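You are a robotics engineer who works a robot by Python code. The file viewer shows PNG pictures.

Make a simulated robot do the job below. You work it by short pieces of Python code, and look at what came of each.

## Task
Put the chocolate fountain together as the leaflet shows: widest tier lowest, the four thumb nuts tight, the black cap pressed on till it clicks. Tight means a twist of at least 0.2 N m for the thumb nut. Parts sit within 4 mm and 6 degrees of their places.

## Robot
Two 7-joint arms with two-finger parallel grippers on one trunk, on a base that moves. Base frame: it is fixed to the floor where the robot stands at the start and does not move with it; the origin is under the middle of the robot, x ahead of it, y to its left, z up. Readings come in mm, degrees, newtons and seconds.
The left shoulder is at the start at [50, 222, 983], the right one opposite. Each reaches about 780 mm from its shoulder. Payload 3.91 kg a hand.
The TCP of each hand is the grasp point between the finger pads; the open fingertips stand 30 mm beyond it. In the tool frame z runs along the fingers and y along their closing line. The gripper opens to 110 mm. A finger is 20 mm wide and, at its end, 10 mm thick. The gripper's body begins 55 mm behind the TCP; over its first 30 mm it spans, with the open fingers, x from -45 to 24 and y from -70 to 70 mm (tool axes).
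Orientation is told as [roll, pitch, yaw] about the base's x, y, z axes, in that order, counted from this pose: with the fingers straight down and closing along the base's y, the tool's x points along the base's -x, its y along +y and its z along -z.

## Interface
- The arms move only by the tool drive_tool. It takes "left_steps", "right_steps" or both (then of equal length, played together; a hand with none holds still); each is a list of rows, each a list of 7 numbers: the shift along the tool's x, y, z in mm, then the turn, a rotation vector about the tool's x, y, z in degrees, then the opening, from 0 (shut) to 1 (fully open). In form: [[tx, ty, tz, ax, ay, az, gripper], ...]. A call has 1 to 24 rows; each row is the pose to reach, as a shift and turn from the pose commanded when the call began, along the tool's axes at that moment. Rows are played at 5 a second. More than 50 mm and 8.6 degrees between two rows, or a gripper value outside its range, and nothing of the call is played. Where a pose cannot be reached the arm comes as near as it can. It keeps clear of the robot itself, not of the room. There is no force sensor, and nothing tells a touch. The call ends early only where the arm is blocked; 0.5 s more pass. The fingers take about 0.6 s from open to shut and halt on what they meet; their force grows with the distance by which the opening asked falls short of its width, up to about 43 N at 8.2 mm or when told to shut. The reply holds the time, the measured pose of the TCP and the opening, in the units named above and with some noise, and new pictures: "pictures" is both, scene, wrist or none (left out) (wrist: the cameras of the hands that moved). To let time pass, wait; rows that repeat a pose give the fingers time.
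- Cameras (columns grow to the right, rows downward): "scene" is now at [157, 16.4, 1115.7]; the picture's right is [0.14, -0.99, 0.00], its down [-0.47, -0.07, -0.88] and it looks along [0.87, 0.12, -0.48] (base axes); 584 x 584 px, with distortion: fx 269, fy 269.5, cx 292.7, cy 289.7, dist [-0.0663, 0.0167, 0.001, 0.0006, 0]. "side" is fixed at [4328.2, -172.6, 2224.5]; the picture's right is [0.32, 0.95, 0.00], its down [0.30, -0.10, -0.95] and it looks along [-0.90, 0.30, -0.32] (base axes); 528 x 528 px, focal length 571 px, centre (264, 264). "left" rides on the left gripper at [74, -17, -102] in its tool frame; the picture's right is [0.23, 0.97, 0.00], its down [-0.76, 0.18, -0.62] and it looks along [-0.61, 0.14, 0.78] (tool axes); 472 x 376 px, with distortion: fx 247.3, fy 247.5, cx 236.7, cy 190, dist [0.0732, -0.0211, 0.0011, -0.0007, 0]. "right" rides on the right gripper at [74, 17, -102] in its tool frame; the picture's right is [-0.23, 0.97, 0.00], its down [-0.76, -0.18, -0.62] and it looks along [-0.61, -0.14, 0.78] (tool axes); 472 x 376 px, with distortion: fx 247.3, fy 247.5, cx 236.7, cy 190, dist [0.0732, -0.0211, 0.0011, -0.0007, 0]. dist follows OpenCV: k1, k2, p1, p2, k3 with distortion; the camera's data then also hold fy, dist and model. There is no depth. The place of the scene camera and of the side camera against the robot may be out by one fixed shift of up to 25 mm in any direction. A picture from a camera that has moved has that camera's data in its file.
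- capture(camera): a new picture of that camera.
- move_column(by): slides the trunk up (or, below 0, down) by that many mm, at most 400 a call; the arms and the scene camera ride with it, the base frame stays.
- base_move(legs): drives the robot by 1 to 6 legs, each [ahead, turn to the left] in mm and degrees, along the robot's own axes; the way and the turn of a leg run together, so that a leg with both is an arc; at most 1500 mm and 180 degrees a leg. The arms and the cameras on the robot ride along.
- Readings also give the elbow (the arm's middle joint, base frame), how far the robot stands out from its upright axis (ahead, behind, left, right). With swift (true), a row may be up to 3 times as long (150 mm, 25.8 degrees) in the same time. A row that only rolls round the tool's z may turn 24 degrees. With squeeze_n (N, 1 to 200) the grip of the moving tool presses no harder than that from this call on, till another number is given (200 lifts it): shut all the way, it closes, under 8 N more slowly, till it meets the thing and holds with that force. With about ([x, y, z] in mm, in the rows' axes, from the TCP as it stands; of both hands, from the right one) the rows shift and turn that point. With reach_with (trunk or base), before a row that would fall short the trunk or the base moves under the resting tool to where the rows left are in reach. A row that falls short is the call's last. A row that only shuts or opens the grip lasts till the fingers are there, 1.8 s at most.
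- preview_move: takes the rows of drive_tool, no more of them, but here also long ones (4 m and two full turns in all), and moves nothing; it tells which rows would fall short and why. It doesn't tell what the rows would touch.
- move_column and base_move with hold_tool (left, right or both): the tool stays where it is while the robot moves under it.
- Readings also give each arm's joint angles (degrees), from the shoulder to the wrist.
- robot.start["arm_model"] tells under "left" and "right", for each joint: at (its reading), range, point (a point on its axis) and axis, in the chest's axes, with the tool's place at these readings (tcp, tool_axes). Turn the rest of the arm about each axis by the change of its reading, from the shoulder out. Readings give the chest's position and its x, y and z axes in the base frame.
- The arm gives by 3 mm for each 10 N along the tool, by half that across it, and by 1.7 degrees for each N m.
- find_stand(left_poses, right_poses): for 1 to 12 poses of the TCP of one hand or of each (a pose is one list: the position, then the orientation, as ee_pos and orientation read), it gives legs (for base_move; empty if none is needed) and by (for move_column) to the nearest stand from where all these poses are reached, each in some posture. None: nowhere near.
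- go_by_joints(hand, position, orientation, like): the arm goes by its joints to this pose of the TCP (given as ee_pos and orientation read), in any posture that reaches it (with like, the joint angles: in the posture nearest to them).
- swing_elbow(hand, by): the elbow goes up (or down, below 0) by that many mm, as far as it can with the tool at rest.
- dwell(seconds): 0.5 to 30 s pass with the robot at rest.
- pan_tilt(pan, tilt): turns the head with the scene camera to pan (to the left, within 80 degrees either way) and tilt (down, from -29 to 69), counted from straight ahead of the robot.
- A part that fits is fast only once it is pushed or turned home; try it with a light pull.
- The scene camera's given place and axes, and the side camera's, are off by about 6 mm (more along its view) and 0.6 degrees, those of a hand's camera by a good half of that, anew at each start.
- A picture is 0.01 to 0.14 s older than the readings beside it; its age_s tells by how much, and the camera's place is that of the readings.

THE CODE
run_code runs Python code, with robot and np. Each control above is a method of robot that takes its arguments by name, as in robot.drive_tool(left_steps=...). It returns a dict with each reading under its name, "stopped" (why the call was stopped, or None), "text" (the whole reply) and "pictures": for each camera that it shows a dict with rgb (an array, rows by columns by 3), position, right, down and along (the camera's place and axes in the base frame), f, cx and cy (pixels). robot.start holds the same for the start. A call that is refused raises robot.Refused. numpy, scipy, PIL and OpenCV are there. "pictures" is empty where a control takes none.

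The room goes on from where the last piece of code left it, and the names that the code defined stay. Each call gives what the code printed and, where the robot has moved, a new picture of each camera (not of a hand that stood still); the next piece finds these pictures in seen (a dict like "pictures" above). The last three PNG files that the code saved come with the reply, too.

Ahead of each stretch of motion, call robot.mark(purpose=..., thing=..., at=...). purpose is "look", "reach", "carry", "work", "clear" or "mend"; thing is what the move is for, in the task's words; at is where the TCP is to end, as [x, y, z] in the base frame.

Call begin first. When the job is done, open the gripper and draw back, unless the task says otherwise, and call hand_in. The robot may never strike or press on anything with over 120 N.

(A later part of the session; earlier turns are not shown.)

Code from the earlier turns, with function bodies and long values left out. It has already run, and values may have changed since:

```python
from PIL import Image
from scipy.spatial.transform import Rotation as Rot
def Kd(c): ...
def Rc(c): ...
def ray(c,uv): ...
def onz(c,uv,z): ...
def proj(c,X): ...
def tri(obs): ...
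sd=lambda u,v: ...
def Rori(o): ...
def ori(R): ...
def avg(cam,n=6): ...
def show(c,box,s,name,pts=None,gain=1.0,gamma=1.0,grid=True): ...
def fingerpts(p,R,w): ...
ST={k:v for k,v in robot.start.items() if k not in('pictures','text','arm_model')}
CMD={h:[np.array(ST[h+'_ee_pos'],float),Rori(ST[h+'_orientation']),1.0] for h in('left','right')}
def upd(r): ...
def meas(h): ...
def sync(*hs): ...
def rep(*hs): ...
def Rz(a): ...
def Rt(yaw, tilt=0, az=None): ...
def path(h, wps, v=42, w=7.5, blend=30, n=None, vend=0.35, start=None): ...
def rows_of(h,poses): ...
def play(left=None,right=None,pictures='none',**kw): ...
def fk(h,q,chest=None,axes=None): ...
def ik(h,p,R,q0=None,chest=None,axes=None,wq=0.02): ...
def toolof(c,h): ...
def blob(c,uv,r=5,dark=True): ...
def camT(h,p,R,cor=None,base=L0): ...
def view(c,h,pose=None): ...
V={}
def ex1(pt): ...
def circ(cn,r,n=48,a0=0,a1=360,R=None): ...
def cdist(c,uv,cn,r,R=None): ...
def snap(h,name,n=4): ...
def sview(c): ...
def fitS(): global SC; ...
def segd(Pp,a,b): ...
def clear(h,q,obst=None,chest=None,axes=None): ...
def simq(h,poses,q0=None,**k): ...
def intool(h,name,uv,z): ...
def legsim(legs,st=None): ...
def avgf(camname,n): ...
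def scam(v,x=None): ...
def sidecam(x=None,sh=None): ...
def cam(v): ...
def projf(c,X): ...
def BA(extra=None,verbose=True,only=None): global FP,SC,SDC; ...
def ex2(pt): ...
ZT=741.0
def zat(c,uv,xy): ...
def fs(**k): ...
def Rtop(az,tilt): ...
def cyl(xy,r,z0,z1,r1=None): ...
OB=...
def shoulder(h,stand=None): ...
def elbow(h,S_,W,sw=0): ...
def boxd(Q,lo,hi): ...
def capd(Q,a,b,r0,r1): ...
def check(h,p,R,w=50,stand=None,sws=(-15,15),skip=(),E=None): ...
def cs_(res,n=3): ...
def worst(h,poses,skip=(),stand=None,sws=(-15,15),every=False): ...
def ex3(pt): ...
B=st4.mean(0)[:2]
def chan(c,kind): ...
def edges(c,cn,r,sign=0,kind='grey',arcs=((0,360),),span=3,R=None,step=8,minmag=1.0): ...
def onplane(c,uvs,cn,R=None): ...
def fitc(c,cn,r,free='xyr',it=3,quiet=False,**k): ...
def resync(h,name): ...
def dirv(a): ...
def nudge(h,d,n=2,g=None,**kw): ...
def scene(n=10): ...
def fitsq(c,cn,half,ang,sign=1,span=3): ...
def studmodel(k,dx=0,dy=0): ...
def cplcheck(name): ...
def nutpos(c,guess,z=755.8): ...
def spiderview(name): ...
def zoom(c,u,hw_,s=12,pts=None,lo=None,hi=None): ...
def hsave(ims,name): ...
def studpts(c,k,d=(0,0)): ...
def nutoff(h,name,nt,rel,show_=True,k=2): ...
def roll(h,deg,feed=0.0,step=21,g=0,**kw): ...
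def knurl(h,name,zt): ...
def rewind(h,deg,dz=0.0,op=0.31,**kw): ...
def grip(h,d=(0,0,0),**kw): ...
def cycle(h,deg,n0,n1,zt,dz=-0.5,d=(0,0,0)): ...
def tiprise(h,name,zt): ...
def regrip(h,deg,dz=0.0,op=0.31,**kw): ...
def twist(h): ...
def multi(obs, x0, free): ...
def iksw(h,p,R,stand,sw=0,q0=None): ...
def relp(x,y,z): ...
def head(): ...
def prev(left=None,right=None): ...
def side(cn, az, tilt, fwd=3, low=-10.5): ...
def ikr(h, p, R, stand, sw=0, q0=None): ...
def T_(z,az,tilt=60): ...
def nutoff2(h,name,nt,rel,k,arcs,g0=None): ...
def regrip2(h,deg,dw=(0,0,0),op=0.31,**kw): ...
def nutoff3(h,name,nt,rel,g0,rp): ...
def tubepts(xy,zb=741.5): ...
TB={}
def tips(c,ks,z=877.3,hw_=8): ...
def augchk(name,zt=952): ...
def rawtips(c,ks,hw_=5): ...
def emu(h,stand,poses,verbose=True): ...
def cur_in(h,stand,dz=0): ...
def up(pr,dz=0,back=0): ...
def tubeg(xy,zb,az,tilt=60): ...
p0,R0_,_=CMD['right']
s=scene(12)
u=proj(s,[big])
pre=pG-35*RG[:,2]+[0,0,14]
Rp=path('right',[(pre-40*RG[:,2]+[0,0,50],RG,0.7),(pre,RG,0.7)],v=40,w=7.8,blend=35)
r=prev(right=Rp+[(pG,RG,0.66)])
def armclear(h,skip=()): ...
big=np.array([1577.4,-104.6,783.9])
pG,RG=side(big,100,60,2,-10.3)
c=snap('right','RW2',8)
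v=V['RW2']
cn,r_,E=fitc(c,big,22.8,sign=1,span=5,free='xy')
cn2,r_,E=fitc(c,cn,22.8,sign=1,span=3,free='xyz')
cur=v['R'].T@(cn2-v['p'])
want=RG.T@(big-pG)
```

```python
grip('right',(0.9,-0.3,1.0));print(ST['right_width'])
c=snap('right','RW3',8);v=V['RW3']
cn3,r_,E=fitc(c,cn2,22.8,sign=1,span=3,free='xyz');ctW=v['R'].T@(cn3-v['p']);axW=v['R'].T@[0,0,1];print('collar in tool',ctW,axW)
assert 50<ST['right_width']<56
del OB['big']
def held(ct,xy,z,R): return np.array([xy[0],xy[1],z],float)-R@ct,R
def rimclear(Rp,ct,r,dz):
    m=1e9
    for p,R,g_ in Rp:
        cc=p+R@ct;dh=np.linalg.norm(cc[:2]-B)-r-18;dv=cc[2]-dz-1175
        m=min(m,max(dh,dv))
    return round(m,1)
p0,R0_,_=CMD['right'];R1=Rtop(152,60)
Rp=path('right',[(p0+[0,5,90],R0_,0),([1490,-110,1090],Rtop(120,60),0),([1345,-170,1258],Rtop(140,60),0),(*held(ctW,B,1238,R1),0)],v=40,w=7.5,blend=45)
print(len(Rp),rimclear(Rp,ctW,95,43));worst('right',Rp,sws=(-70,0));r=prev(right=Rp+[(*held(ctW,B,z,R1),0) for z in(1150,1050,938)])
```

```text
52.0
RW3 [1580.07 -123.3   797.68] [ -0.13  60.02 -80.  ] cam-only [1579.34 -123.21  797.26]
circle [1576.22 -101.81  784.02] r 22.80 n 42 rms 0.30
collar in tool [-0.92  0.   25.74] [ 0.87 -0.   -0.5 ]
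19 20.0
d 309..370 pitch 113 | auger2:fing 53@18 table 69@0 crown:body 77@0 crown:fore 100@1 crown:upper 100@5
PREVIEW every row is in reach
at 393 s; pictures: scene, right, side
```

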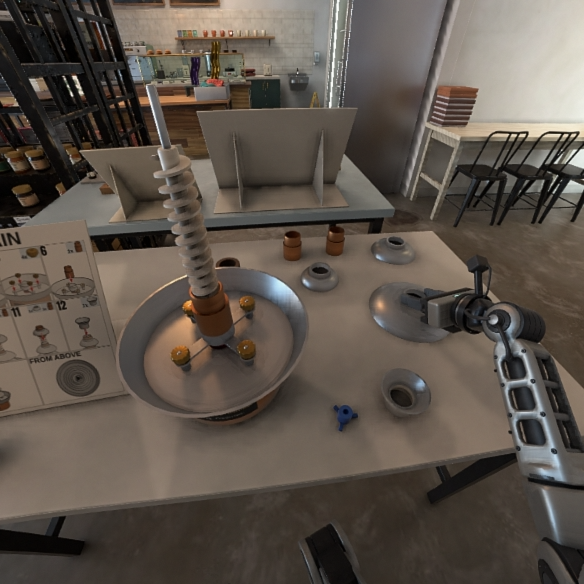

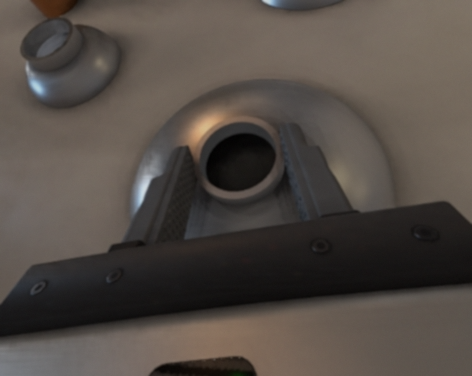

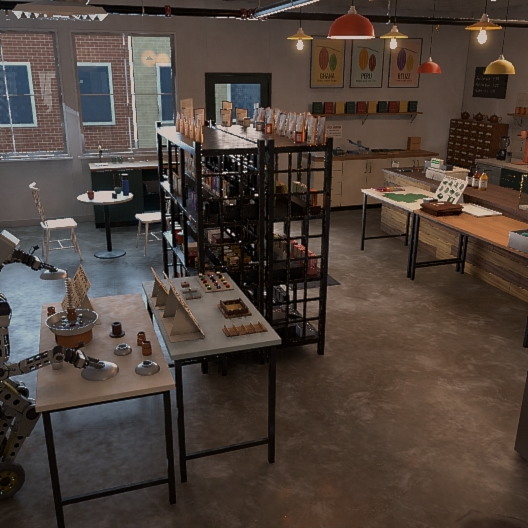

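```python
c=snap('right','RW4',12);v=V['RW4']
a=fitc(c,cn3,22.8,sign=1,span=2,free='xyz',arcs=((40,160),(220,340)))[0];print(v['R'].T@(a-v['p']))
b=fitc(c,[a[0],a[1],783.5],22.8,sign=1,span=2,free='xy',arcs=((40,160),(220,340)))[0];print(v['R'].T@(b-v['p']))
tipc=[v['p']+v['R']@[x,y,30] for x in(-10,10) for y in(-26,26)]
c2=cam(V['RW2'])
Image.fromarray(np.hstack([show(c2,(166,70,316,220),5,None,proj(c2,np.r_[circ(cn2,22.8,40),circ(cn2,27.3,40),circ([*cn2[:2],742],94,90)]),gamma=0.8),show(c,(166,70,316,220),5,None,proj(c,np.r_[circ(b,22.8,40),circ(b,27.3,40),tipc,circ([*b[:2],742],94,90)]),gamma=0.8)])).save('a.png')
s=scene(12);u=proj(s,[big]);show(s,(u[0]-50,u[1]-30,u[0]+50,u[1]+50),9,'b.png',proj(s,circ([big[0],big[1],742],94,40)))
```

```text
RW4 [1580.07 -123.3   797.68] [ -0.13  60.02 -80.  ] cam-only [1579.34 -123.21  797.26]
circle [1576.26 -101.83  784.04] r 22.80 n 30 rms 0.17
[-0.91  0.04 25.71]
circle [1576.16 -101.52  783.5 ] r 22.80 n 30 rms 0.19
[-1.22 -0.01 26.26]
at 393 s; pictures: a.png, b.png
```

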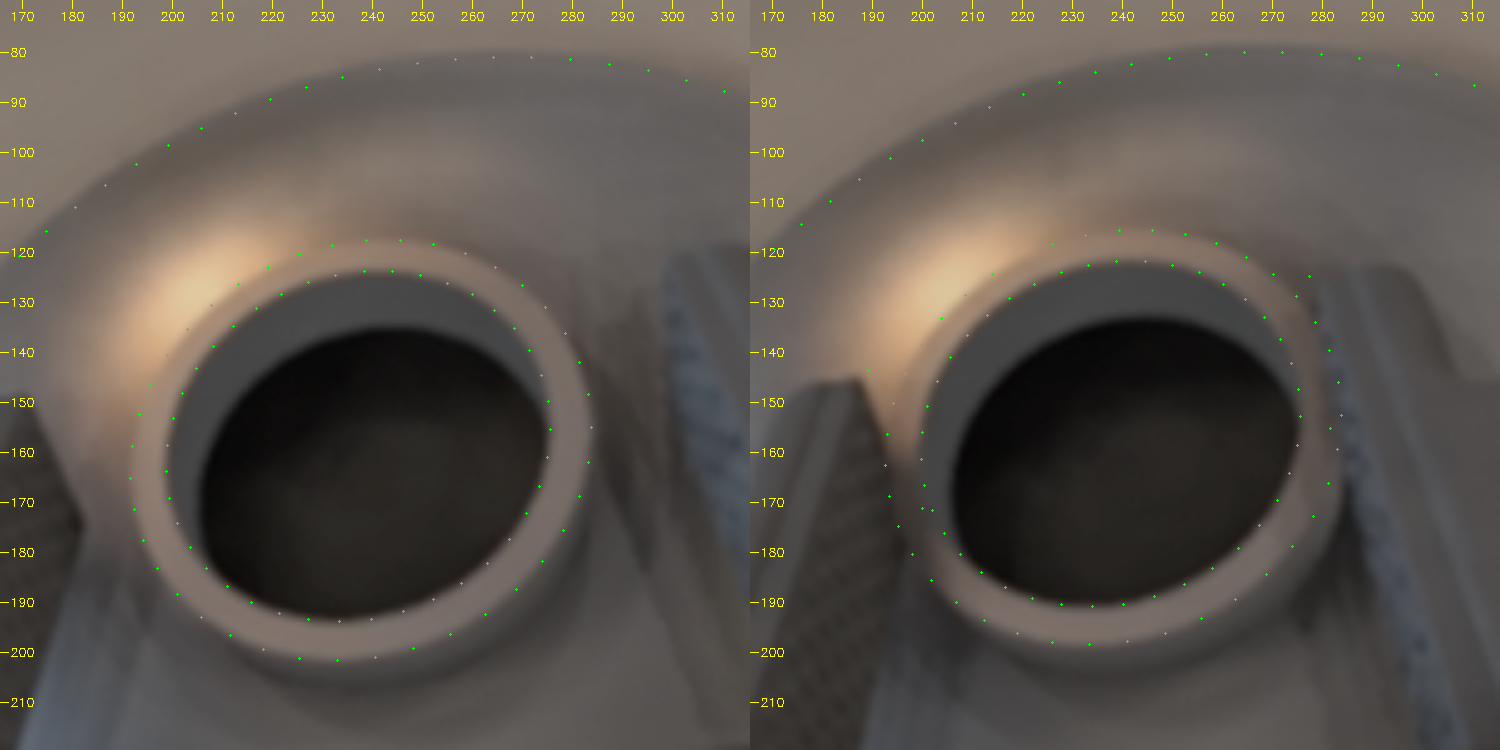

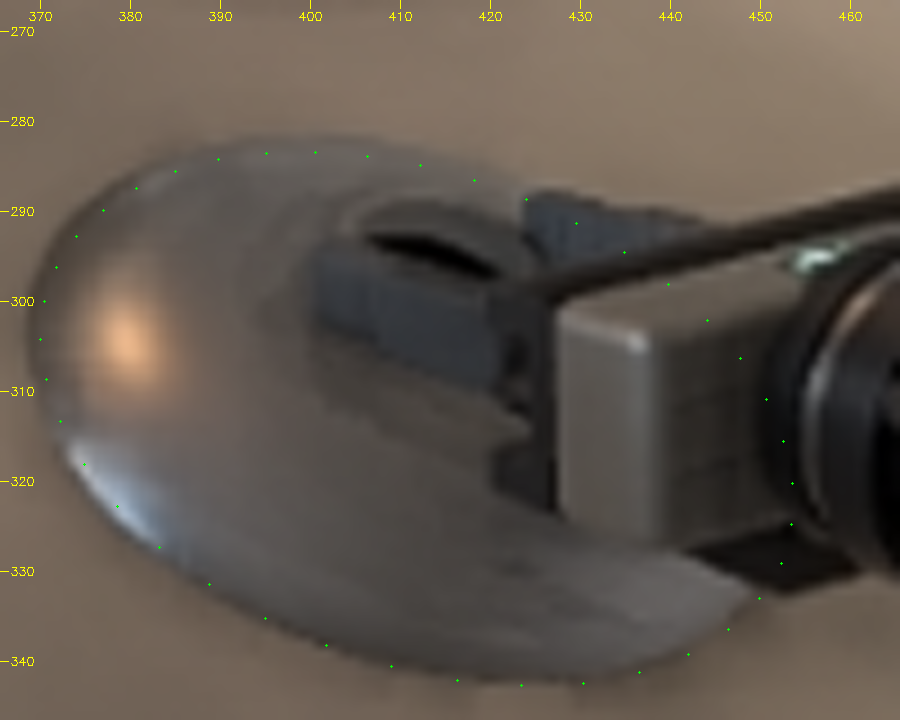

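```python
robot.mark(purpose='mend',thing='widest tier',at=[1579,-117,797])
p0,R0_,_=CMD['right'];d=6.5*dirv(100)+[0,0,-0.3]
play(right=[(p0,R0_,0.56),(p0+d,R0_,0.56),(p0+d,R0_,0.56),(p0+d,R0_,0)]);print(ST['right_width'])
c=snap('right','RW5',10);v=V['RW5']
cn3,r_,E=fitc(c,b,22.8,sign=1,span=4,free='xy',arcs=((40,160),(220,340)));cn3=fitc(c,cn3,22.8,sign=1,span=2,free='xyz',arcs=((40,160),(220,340)))[0]
ctW=v['R'].T@(cn3-v['p']);axW=v['R'].T@[0,0,1];print('collar in tool',ctW)
show(c,(166,70,316,220),5,'a.png',proj(c,np.r_[circ(cn3,22.8,40),circ(cn3,27.3,40),circ([*cn3[:2],742],94,90)]),gamma=0.8);
```

```text
52.0
RW5 [1577.89 -117.14  798.43] [ -0.12  60.02 -79.95] cam-only [1577.59 -116.97  798.96]
circle [1575.26 -102.08  783.5 ] r 22.80 n 30 rms 0.21
circle [1575.36 -102.34  784.01] r 22.80 n 30 rms 0.20
collar in tool [-4.99  0.13 20.21]
at 395 s; pictures: scene, right, side, a.png
```

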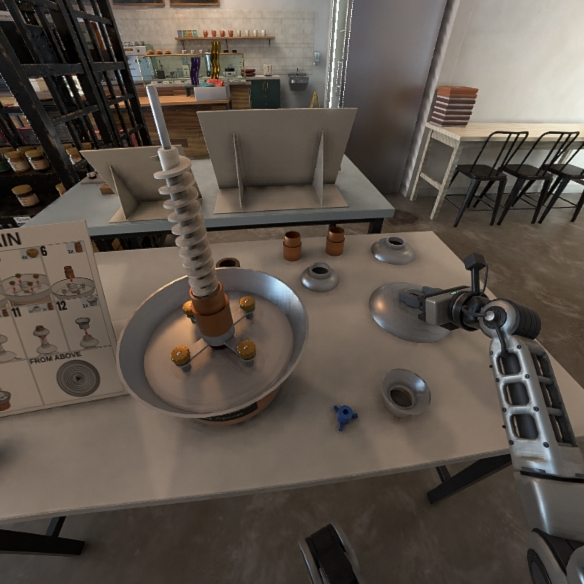

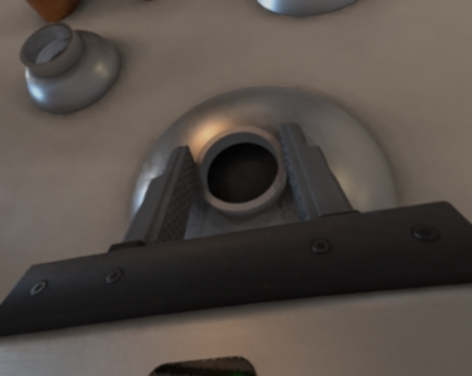

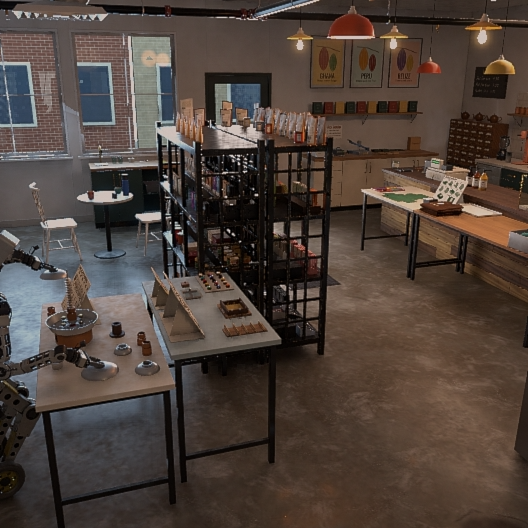

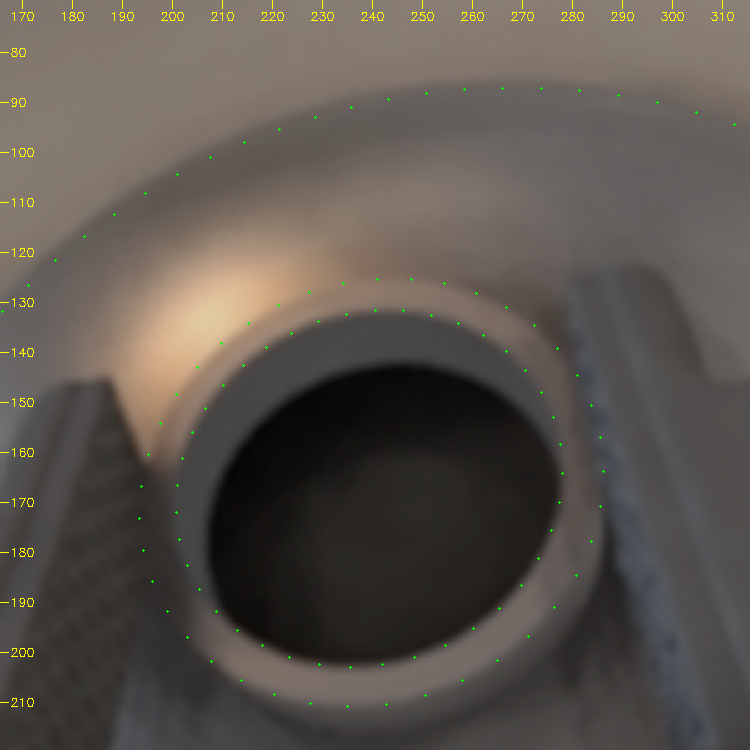

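```python
robot.mark(purpose='carry',thing='widest tier',at=[1184,-226,953])
p0,R0_,_=CMD['right']
play(right=path('right',[(p0+[0,2,50],R0_,0)],v=28));print(ST['right_width'])
c=snap('right','RW6',10);v=V['RW6']
def intool(name,ct,ax,rings):
    v=V[name];Rr=v['R']@Rot.align_vectors([ax],[[0,0,1]])[0].as_matrix();cc=v['p']+v['R']@ct
    return np.concatenate([circ(cc+dz*Rr[:,2],r,40,R=Rr) for r,dz in rings])
show(c,(126,70,366,230),4,'a.png',proj(c,intool('RW6',ctW,axW,[(22.8,0),(27.3,0),(94,-42)])),gamma=0.8);
```

```text
52.0
RW6 [1579.82 -115.26  847.71] [ -0.16  59.84 -80.02] cam-only [1579.43 -114.62  847.63]
at 396 s; pictures: scene, right, side, a.png
```

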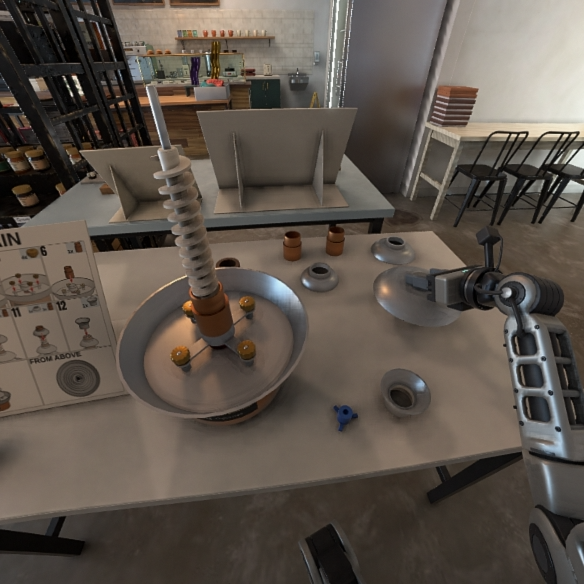

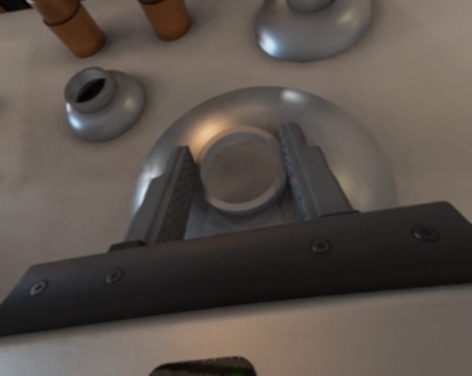

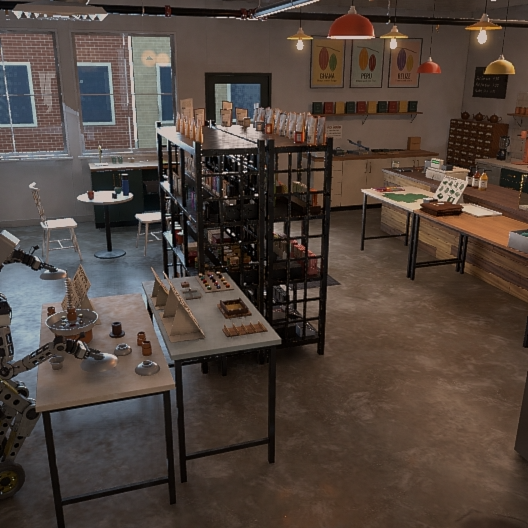

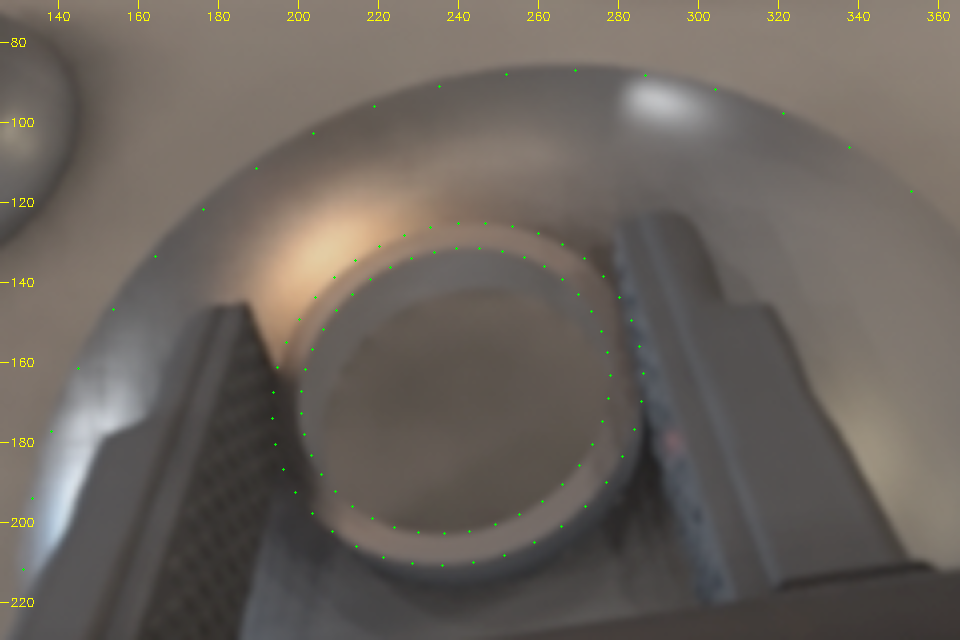

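```python
p0,R0_,_=CMD['right']
Rp=path('right',[([1490,-110,1090],Rtop(120,60),0),([1345,-170,1262],Rtop(140,60),0),(*held(ctW,B+np.array([8,-2]),1242,R1),0),(*held(ctW,B,1200,R1),0),(*held(ctW,B,1152,R1),0)],v=38,w=7.5,blend=35)
for p,R,g_ in Rp[-10:]: cc=p+R@ctW;print(round(np.linalg.norm(cc[:2]-B)),round(cc[2]),end=' | ')
r=prev(right=Rp);assert 'every row' in r['text'];print(len(Rp))
play(right=Rp);rep('right');armclear('right')
c=snap('right','RW7',12);v=V['RW7'];cc=v['p']+v['R']@ctW;print('collar',cc)
show(c,(166,90,316,240),6,'a.png',proj(c,np.r_[intool('RW7',ctW,axW,[(22.8,0),(27.3,0)]),circ([*B,1174.5],3.7,10),circ([*B,1126.5],8,14)]),gamma=0.8);
```

```text
215 1205 | 188 1232 | 157 1246 | 119 1246 | 82 1244 | 44 1243 | 12 1236 | 2 1204 | 0 1167 | 0 1152 | PREVIEW every row is in reach
21
right pos [1184.6, -225.6, 1167.2] ori [0.0, 60.0, -27.9] w 52.0 | cmd [1182.41 -225.31 1166.43] [ -0.  60. -28.] 
    q [75.7, 32.4, -34.9, 121.4, -112.1, 86.9, 29.9] elb [1520.1, -257.7, 1050.3]
t 400.8 base [1258.6, -665.2, 108.1] chest [1261.3, -663.6, 1097.6] out [488.0, 293.0, 574.0, 443.0]
elbow [1520.1 -257.7 1050.3] d321 pitch86 auger2:fing 19 tube1:fing 192 crown:upper 193 bowl:upper 195 forearm-table 243
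RW7 [1184.1  -224.67 1167.1 ] [  0.04  60.06 -27.8 ] cam-only [1183.6  -223.74 1167.  ]
collar [1170.88 -217.54 1152.69]
at 401 s; pictures: scene, right, side, a.png
```

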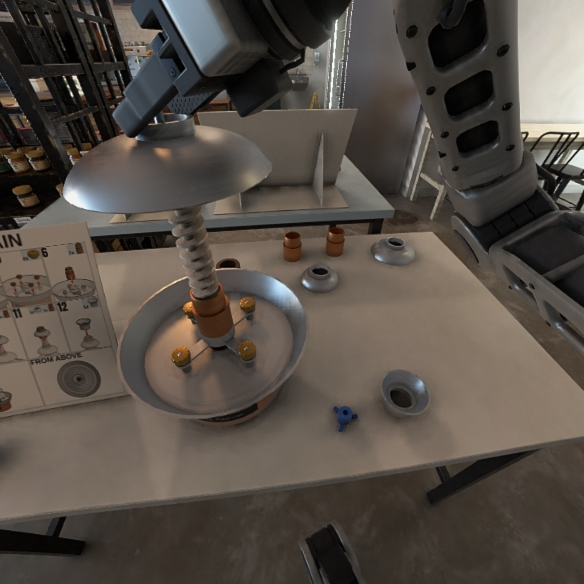

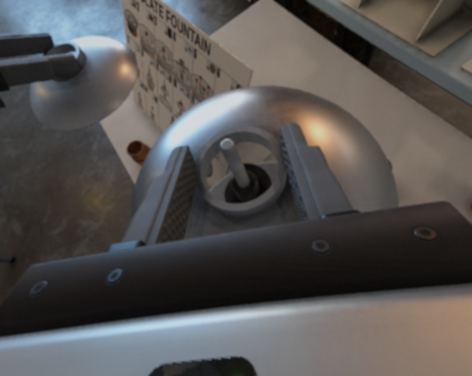

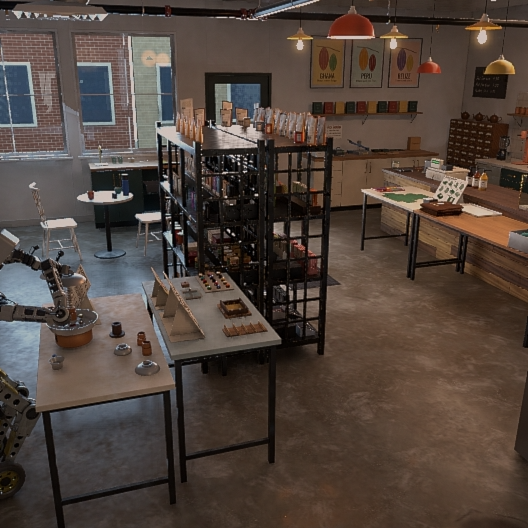

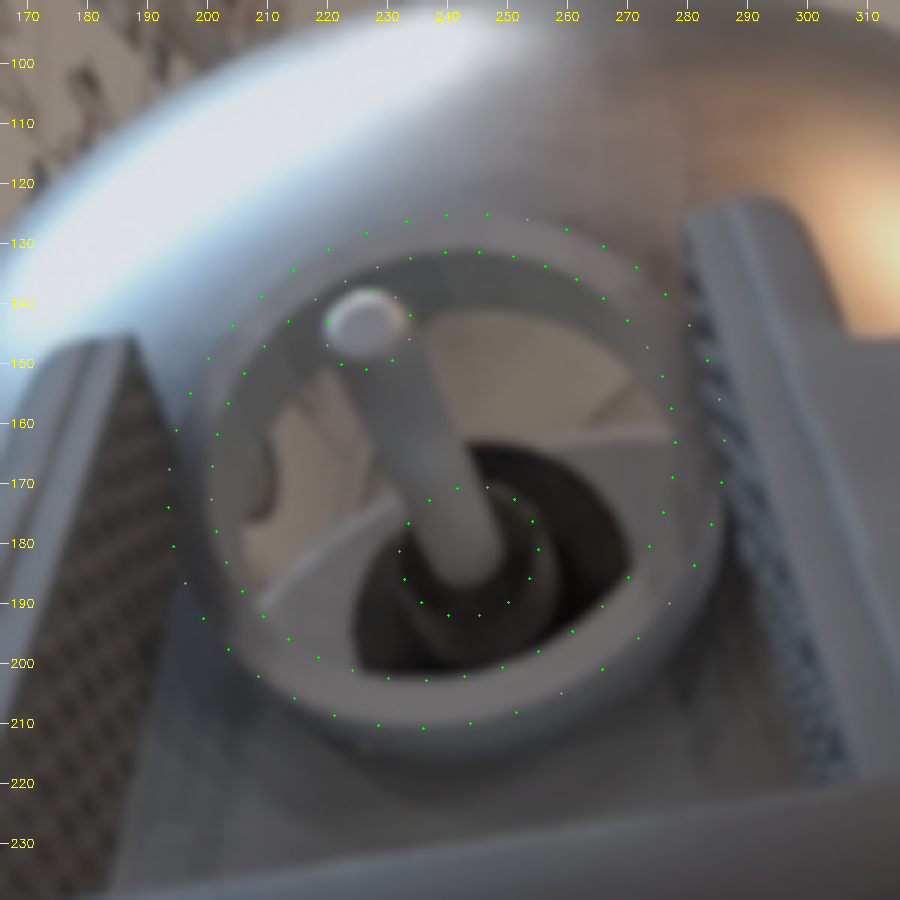

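```python
tipw=onz(c,(226.4,143.9),1174.3);print(tipw)
p0,R0_,_=CMD['right'];d=np.r_[(B+ (tipw[:2]-B)*0.5)-cc[:2],0]*0.85
dz=969-cc[2]
Rp=path('right',[(p0+d+[0,0,-10],R0_,0),(p0+d+[0,0,dz],R0_,0)],v=22,blend=0)
play(right=Rp);rep('right');armclear('right')
c=snap('right','RW8',12);v=V['RW8'];cc=v['p']+v['R']@ctW;print('collar',cc)
show(c,(146,20,336,240),4.5,'a.png',proj(c,np.r_[intool('RW8',ctW,axW,[(22.8,0),(27.3,0),(94,-42)]),circ([*B,952],21,30)]),gamma=0.8)
s=scene(10);u=proj(s,[[*B,960]]);show(s,(u[0]-80,u[1]-70,u[0]+80,u[1]+70),6,'b.png',proj(s,intool('RW8',ctW,axW,[(27.3,0),(94,-42)])));
```

```text
[1168.64 -218.11 1174.3 ]
right pos [1181.0, -226.3, 982.7] ori [-0.1, 59.9, -27.8] w 52.0 | cmd [1180.76 -225.82  982.74] [ -0.  60. -28.] 
    q [44.4, 40.9, -43.6, 131.4, -135.1, 65.2, 26.2] elb [1578.8, -324.5, 937.5]
t 403.2 base [1258.6, -665.2, 108.1] chest [1261.4, -663.5, 1097.6] out [488.0, 293.0, 574.0, 478.0]
elbow [1578.8 -324.5  937.5] d278 pitch63 auger2:fing 6 tube1:fing 7 spider:fing 67 nuts:fing 83 forearm-table 130
RW8 [1180.56 -226.09  982.5 ] [ -0.03  59.94 -27.82] cam-only [1180.13 -225.89  982.29]
collar [1167.36 -218.99  968.05]
at 403 s; pictures: scene, right, side, a.png, b.png
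```

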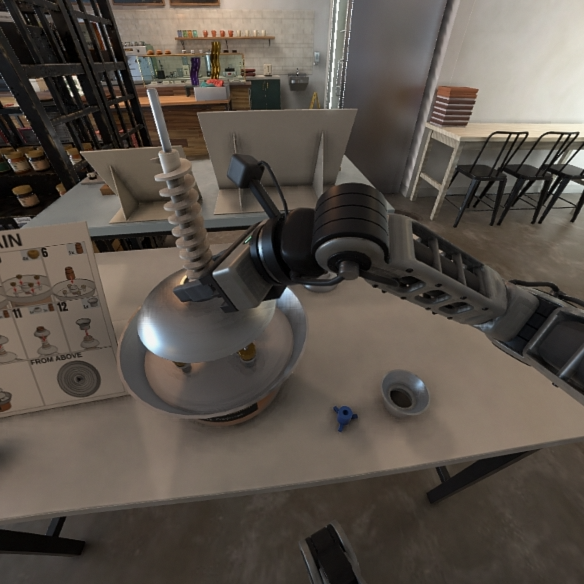

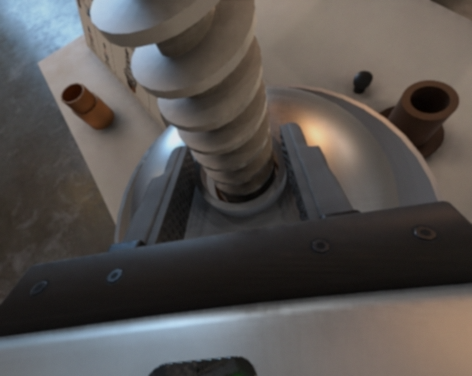

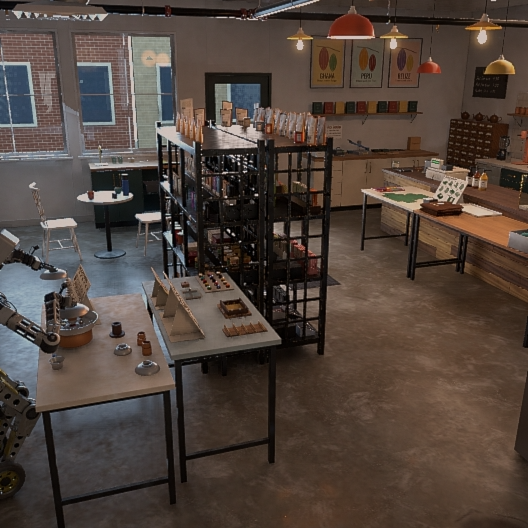

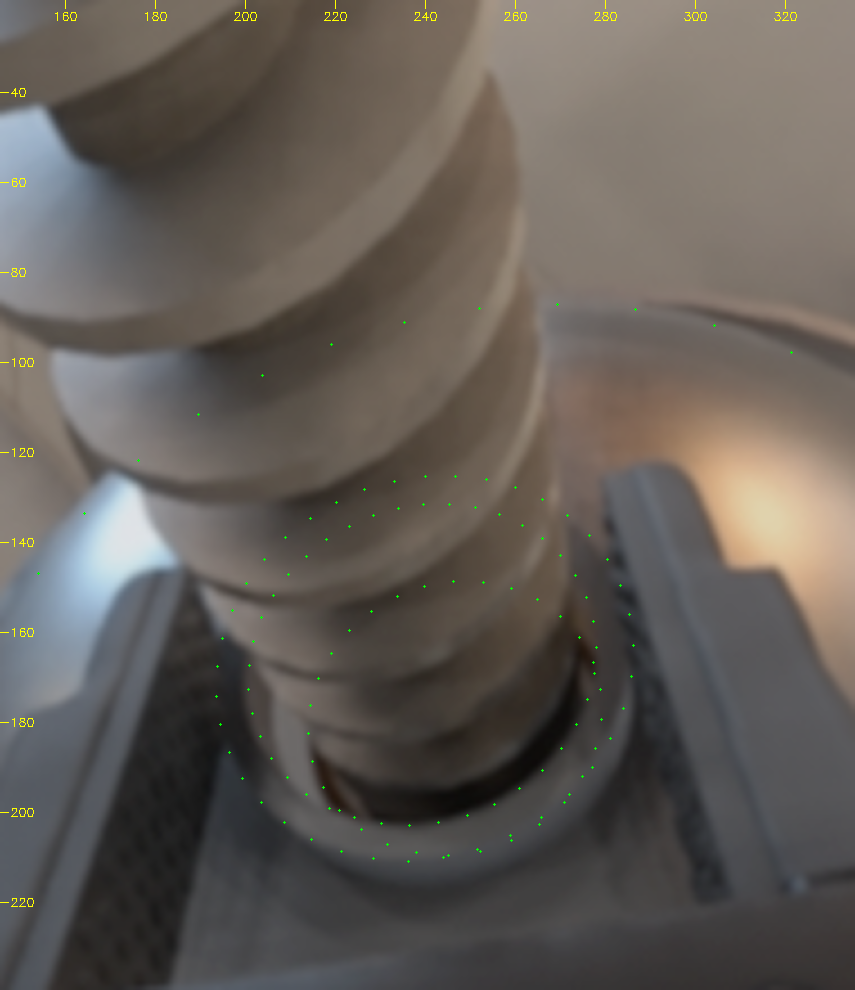

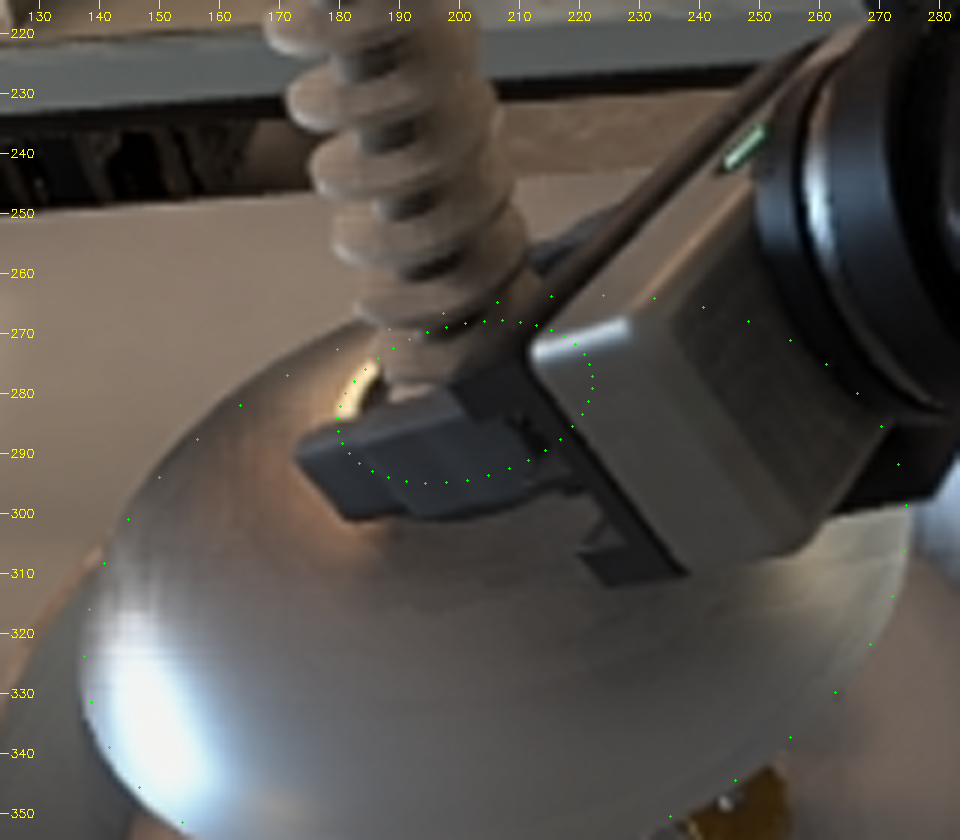

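```python
p0,R0_,_=CMD['right'];d=np.r_[B-cc[:2],0]*0.85
play(right=[(p0+d+[0,0,-z],R0_,0) for z in(1,3,6,10,14)])
c=snap('right','RW9',12);v=V['RW9'];cc=v['p']+v['R']@ctW;print('collar',cc,'cmd',CMD['right'][0],ST['right_orientation'])
show(c,(186,120,306,230),8,'a.png',proj(c,np.r_[intool('RW9',ctW,axW,[(22.8,0),(27.3,0),(94,-42)]),circ([*B,952],21,30)]),gamma=0.8);
```

```text
RW9 [1181.06 -225.43  968.82] [  0.07  59.92 -27.76] cam-only [1181.83 -225.66  969.15]
collar [1167.87 -218.31  954.38] cmd [1182.35 -225.1   968.74] [0.0, 59.9, -27.8]
at 405 s; pictures: scene, right, side, a.png
```

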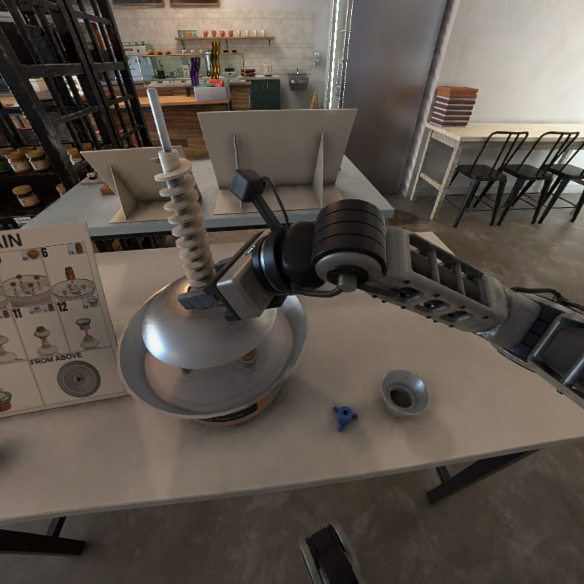

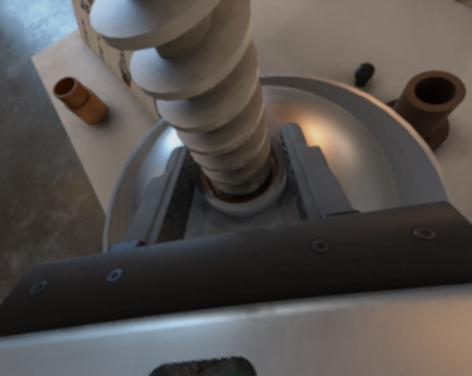

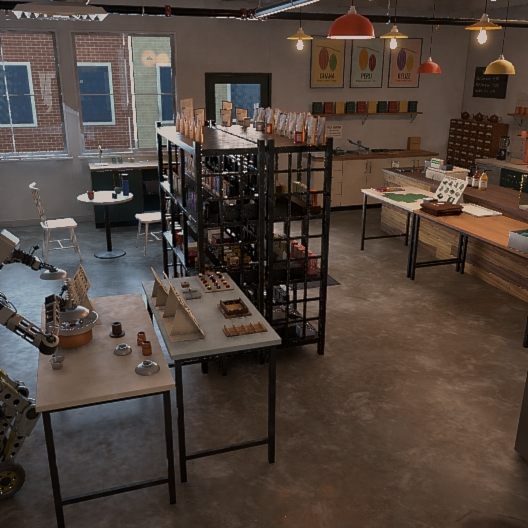

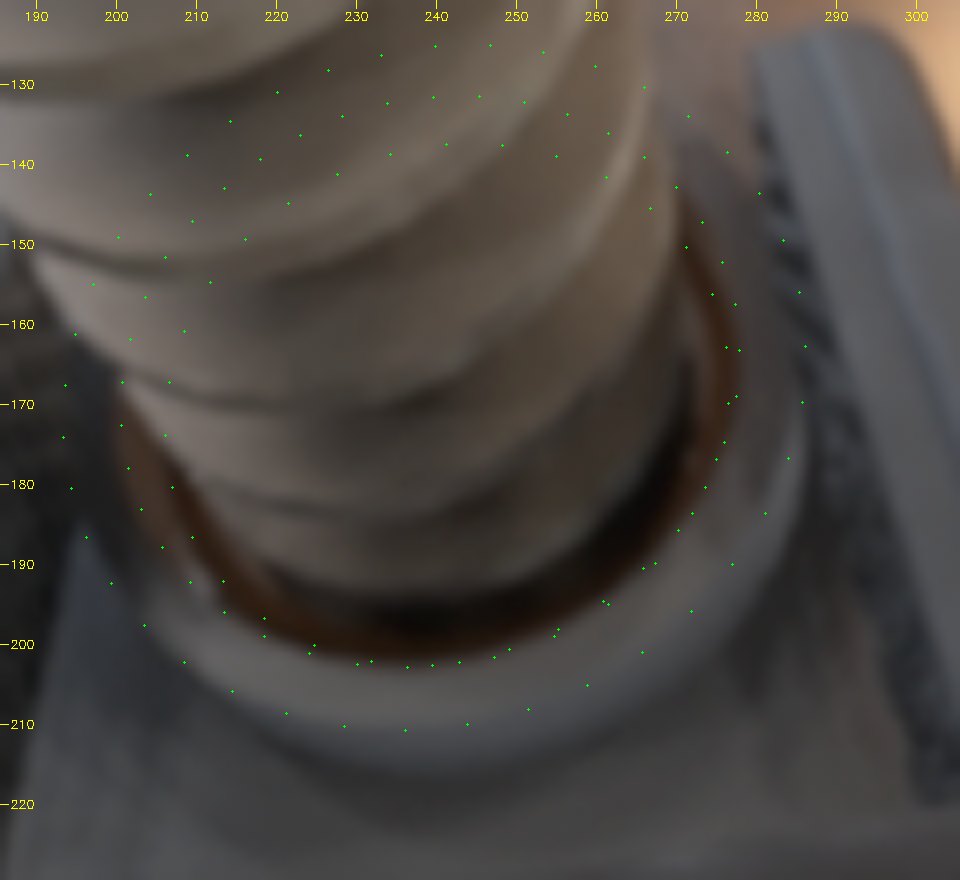

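```python
p0,R0_,_=CMD['right']
play(right=[(p0+[0.3,0,-z],R0_,0) for z in(6,12,16,18)])
c=snap('right','RW10',12);v=V['RW10'];cc=v['p']+v['R']@ctW;print('collar',cc,'cmd',CMD['right'][0],ST['right_orientation'])
show(c,(126,70,366,230),4,'a.png',proj(c,np.r_[intool('RW10',ctW,axW,[(22.8,0),(27.3,0),(94,-42)]),circ([*B,952],21,30)]),gamma=0.8)
OB['tier1']=np.r_[cyl(B,94,896,915,75),cyl(B,75,915,927,28),cyl(B,27.3,927,939)]
gA=tubeg(TB['tubeA'],741.5,102);p0,R0_,_=CMD['right'];bk=-dirv(152)
Rp=[(p0+[0,0,1.5],R0_,0.66)]+path('right',[(p0+55*bk+[0,0,22],R0_,0.66),([1345,-175,975],Rtop(125,60),0.66),([1362,-20,905],Rtop(106,60),0.66),(gA[0]-52*gA[1][:,2]+[0,0,8],gA[1],0.66)],v=38,blend=25)
worst('right',Rp,sws=(-60,10),every=False);r=prev(right=Rp+[(*gA,0.6)]);print(len(Rp),gA[0])
```

```text
RW10 [1181.53 -226.22  952.47] [  0.31  60.05 -27.65] cam-only [1180.96 -225.95  952.35]
collar [1168.34 -219.05  938.06] cmd [1182.65 -225.1   950.74] [0.3, 60.0, -27.7]
d 231..501 pitch 80 | tube1:fing -4@1 auger2:fing -2@1 tier1:fing -1@1 crown:upper 18@0 tubeA:fing 29@14
PREVIEW every row is in reach
15 [1326.45  126.17  812.66]
at 406 s; pictures: scene, right, side, a.png
```

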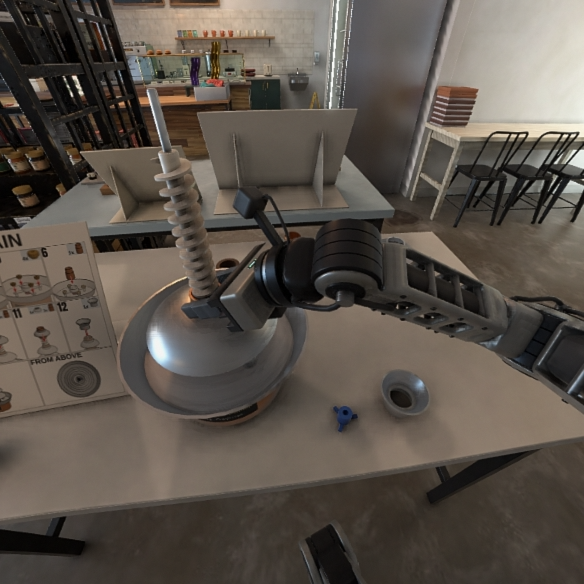

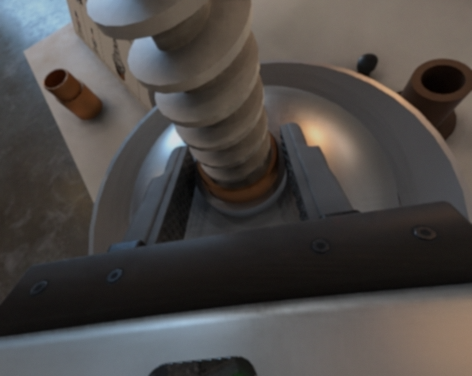

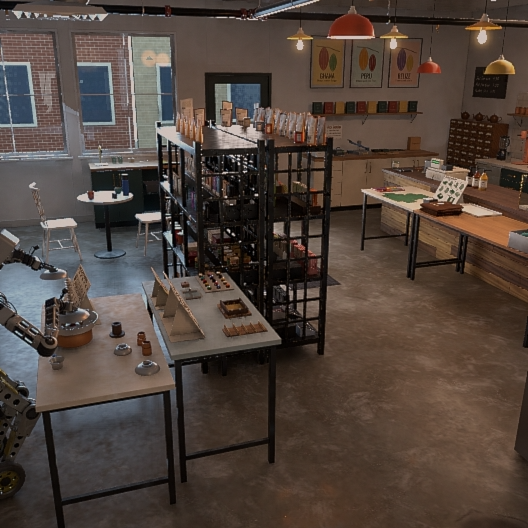

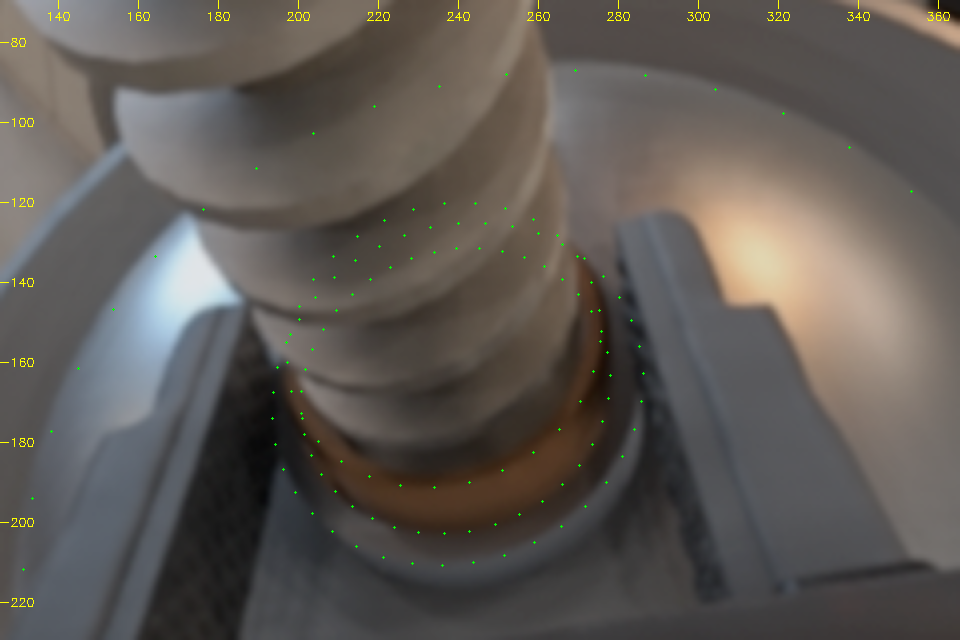

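```python
robot.mark(purpose='clear',thing='widest tier',at=[1231,-251,975])
p0,R0_,_=CMD['right'];play(right=[(p0+[0,0,1.5],R0_,0.66)])
Rp=path('right',[(p0+55*bk+[0,0,24],R0_,0.66),([1345,-175,975],Rtop(125,60),0.66),([1362,-20,905],Rtop(106,60),0.66),(gA[0]-52*gA[1][:,2]+[0,0,8],gA[1],0.66)],v=38,blend=25)
worst('right',Rp,sws=(-60,10),every=True);r=prev(right=Rp+[(*gA,0.6)]);print(len(Rp),gA[0],ST['right_elbow'])
```

```text
0 [1201. -235.  961.] d263 pitch75 tube1:fing 11 tier1:fing 12 auger2:fing 19
1 [1232. -247.  973.] d238 pitch79 tube1:fing 28 tier1:fing 29 auger2:fing 32
2 [1263. -230.  975.] d231 pitch80 tube1:fing 31 tier1:fing 32 auger2:fing 34
3 [1294. -209.  975.] d232 pitch80 tier1:fing 36 tube1:fing 48 auger2:fing 52
4 [1325. -188.  975.] d235 pitch80 tier1:fing 49 crown:upper 77 bowl:fing 78
5 [1346. -162.  969.] d251 pitch78 tier1:fing 64 bowl:fing 66 crown:upper 79
6 [1350. -128.  954.] d281 pitch74 bowl:fing 51 tier1:fing 69 crown:fore 71
7 [1354.  -94.  939.] d312 pitch70 bowl:body 48 crown:fore 61 tier1:body 68
8 [1358.  -60.  923.] d345 pitch66 bowl:body 35 crown:fore 51 tier1:body 70
9 [1361.  -26.  908.] d378 pitch62 bowl:body 35 crown:upper 40 tier1:body 78
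10 [1355.    6.  890.] d414 pitch57 crown:upper 30 bowl:body 35 tier1:body 79
11 [1347.   38.  872.] d450 pitch51 crown:upper 24 bowl:body 35 small:fing 65
12 [1339.   69.  854.] d486 pitch45 crown:upper 27 tubeA:fing 42 bowl:body 49
13 [1336.   82.  847.] d501 pitch42 tubeA:fing 29 crown:upper 31 small:body 51
d 231..501 pitch 80 | tube1:fing 11@0 tier1:fing 12@0 auger2:fing 19@0 crown:upper 24@11 tubeA:fing 29@13
PREVIEW every row is in reach
14 [1326.45  126.17  812.66] [1585.8, -339.0, 929.4]
at 407 s; pictures: scene, right, side
```

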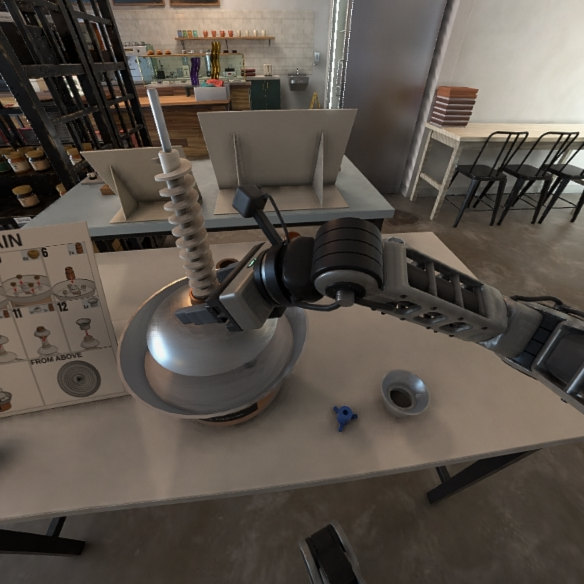

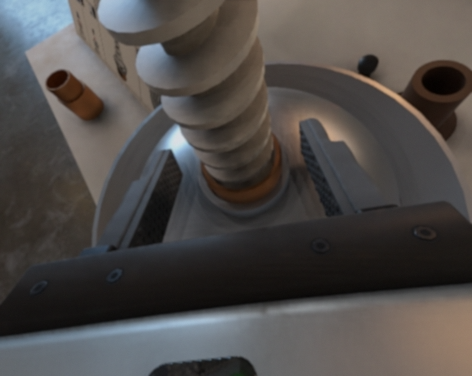

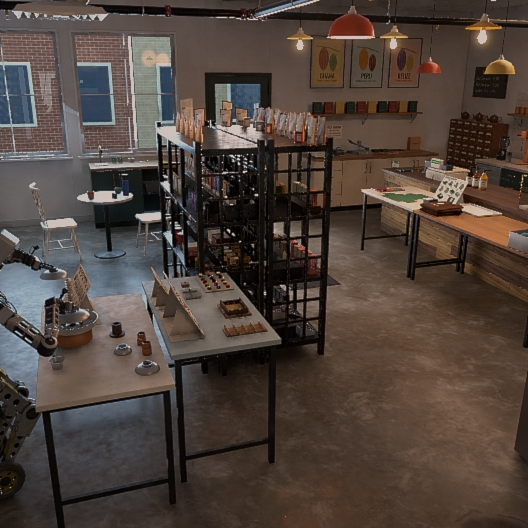

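```python
gA=tubeg(TB['tubeA'],741.5,102);preA=gA[0]-28*dirv(102)+[0,0,42]
Rp=path('right',[(p0+58*bk+[0,0,26],R0_,0.66),([1345,-170,1000],Rtop(125,60),0.66),([1352,20,955],Rtop(105,60),0.66),(preA,gA[1],0.62)],v=38,blend=25)
worst('right',Rp,sws=(-90,-60,-30,10));r=prev(right=Rp+[(*gA,0.6)]);assert 'every row' in r['text']
print(cs_(check('right',*gA,66,sws=(-90,-60,-30,10),skip=('tubeA',)),4))
robot.mark(purpose='reach',thing='tube',at=[1326,126,813])
play(right=Rp);rep('right');armclear('right')
c=snap('right','RU1',10);v=V['RU1']
def tubefit(c,g,az,span=4):
    sh=fitc(c,[g[0],g[1],786.5],25.4,sign=1,span=span,free='xy',arcs=((az+115,az+245),),step=5)[0]
    tp=fitc(c,[sh[0],sh[1],812],19.7,sign=1,span=2.5,free='xy',step=6)[0]
    return sh,tp
sh,tp=tubefit(c,TB['tubeA'],102,5)
show(c,(166,70,316,240),5,'a.png',proj(c,np.r_[circ(tp,19.7,30),circ(sh,25.4,30),circ([*sh[:2],741.5],25.4,30)]),gamma=0.7);
```

```text
d 230..515 pitch 100 | crown:upper -4@8 tube1:fing 12@0 tier1:fing 12@0 auger2:fing 19@0 tubeA:fing 24@14
PREVIEW every row is in reach
d555 pitch29 small:body 19 bowl:fore 23 crown:upper 49 tubeB:fing 52
right pos [1332.7, 96.7, 853.9] ori [-0.1, 59.8, -78.0] w 68.0 | cmd [1332.27   98.79  854.66] [ -0.  60. -78.] 
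    q [48.7, 29.8, -39.5, 65.9, -163.7, 42.7, 36.4] elb [1524.0, -304.3, 932.8]
t 410.5 base [1258.6, -665.2, 108.1] chest [1262.5, -663.8, 1096.0] out [736.0, 293.0, 573.0, 430.0]
elbow [1524.  -304.3  932.8] d513 pitch39 tubeA:fing 24 small:body 59 tubeB:fing 62 bowl:body 67 forearm-table 126
RU1 [1332.97   97.42  853.7 ] [  0.11  59.86 -77.91] cam-only [1333.24   98.14  853.49]
circle [1328.87  142.1   786.5 ] r 25.40 n 26 rms 0.10
circle [1328.51  143.29  812.  ] r 19.70 n 58 rms 0.59
at 411 s; pictures: scene, right, side, a.png
```

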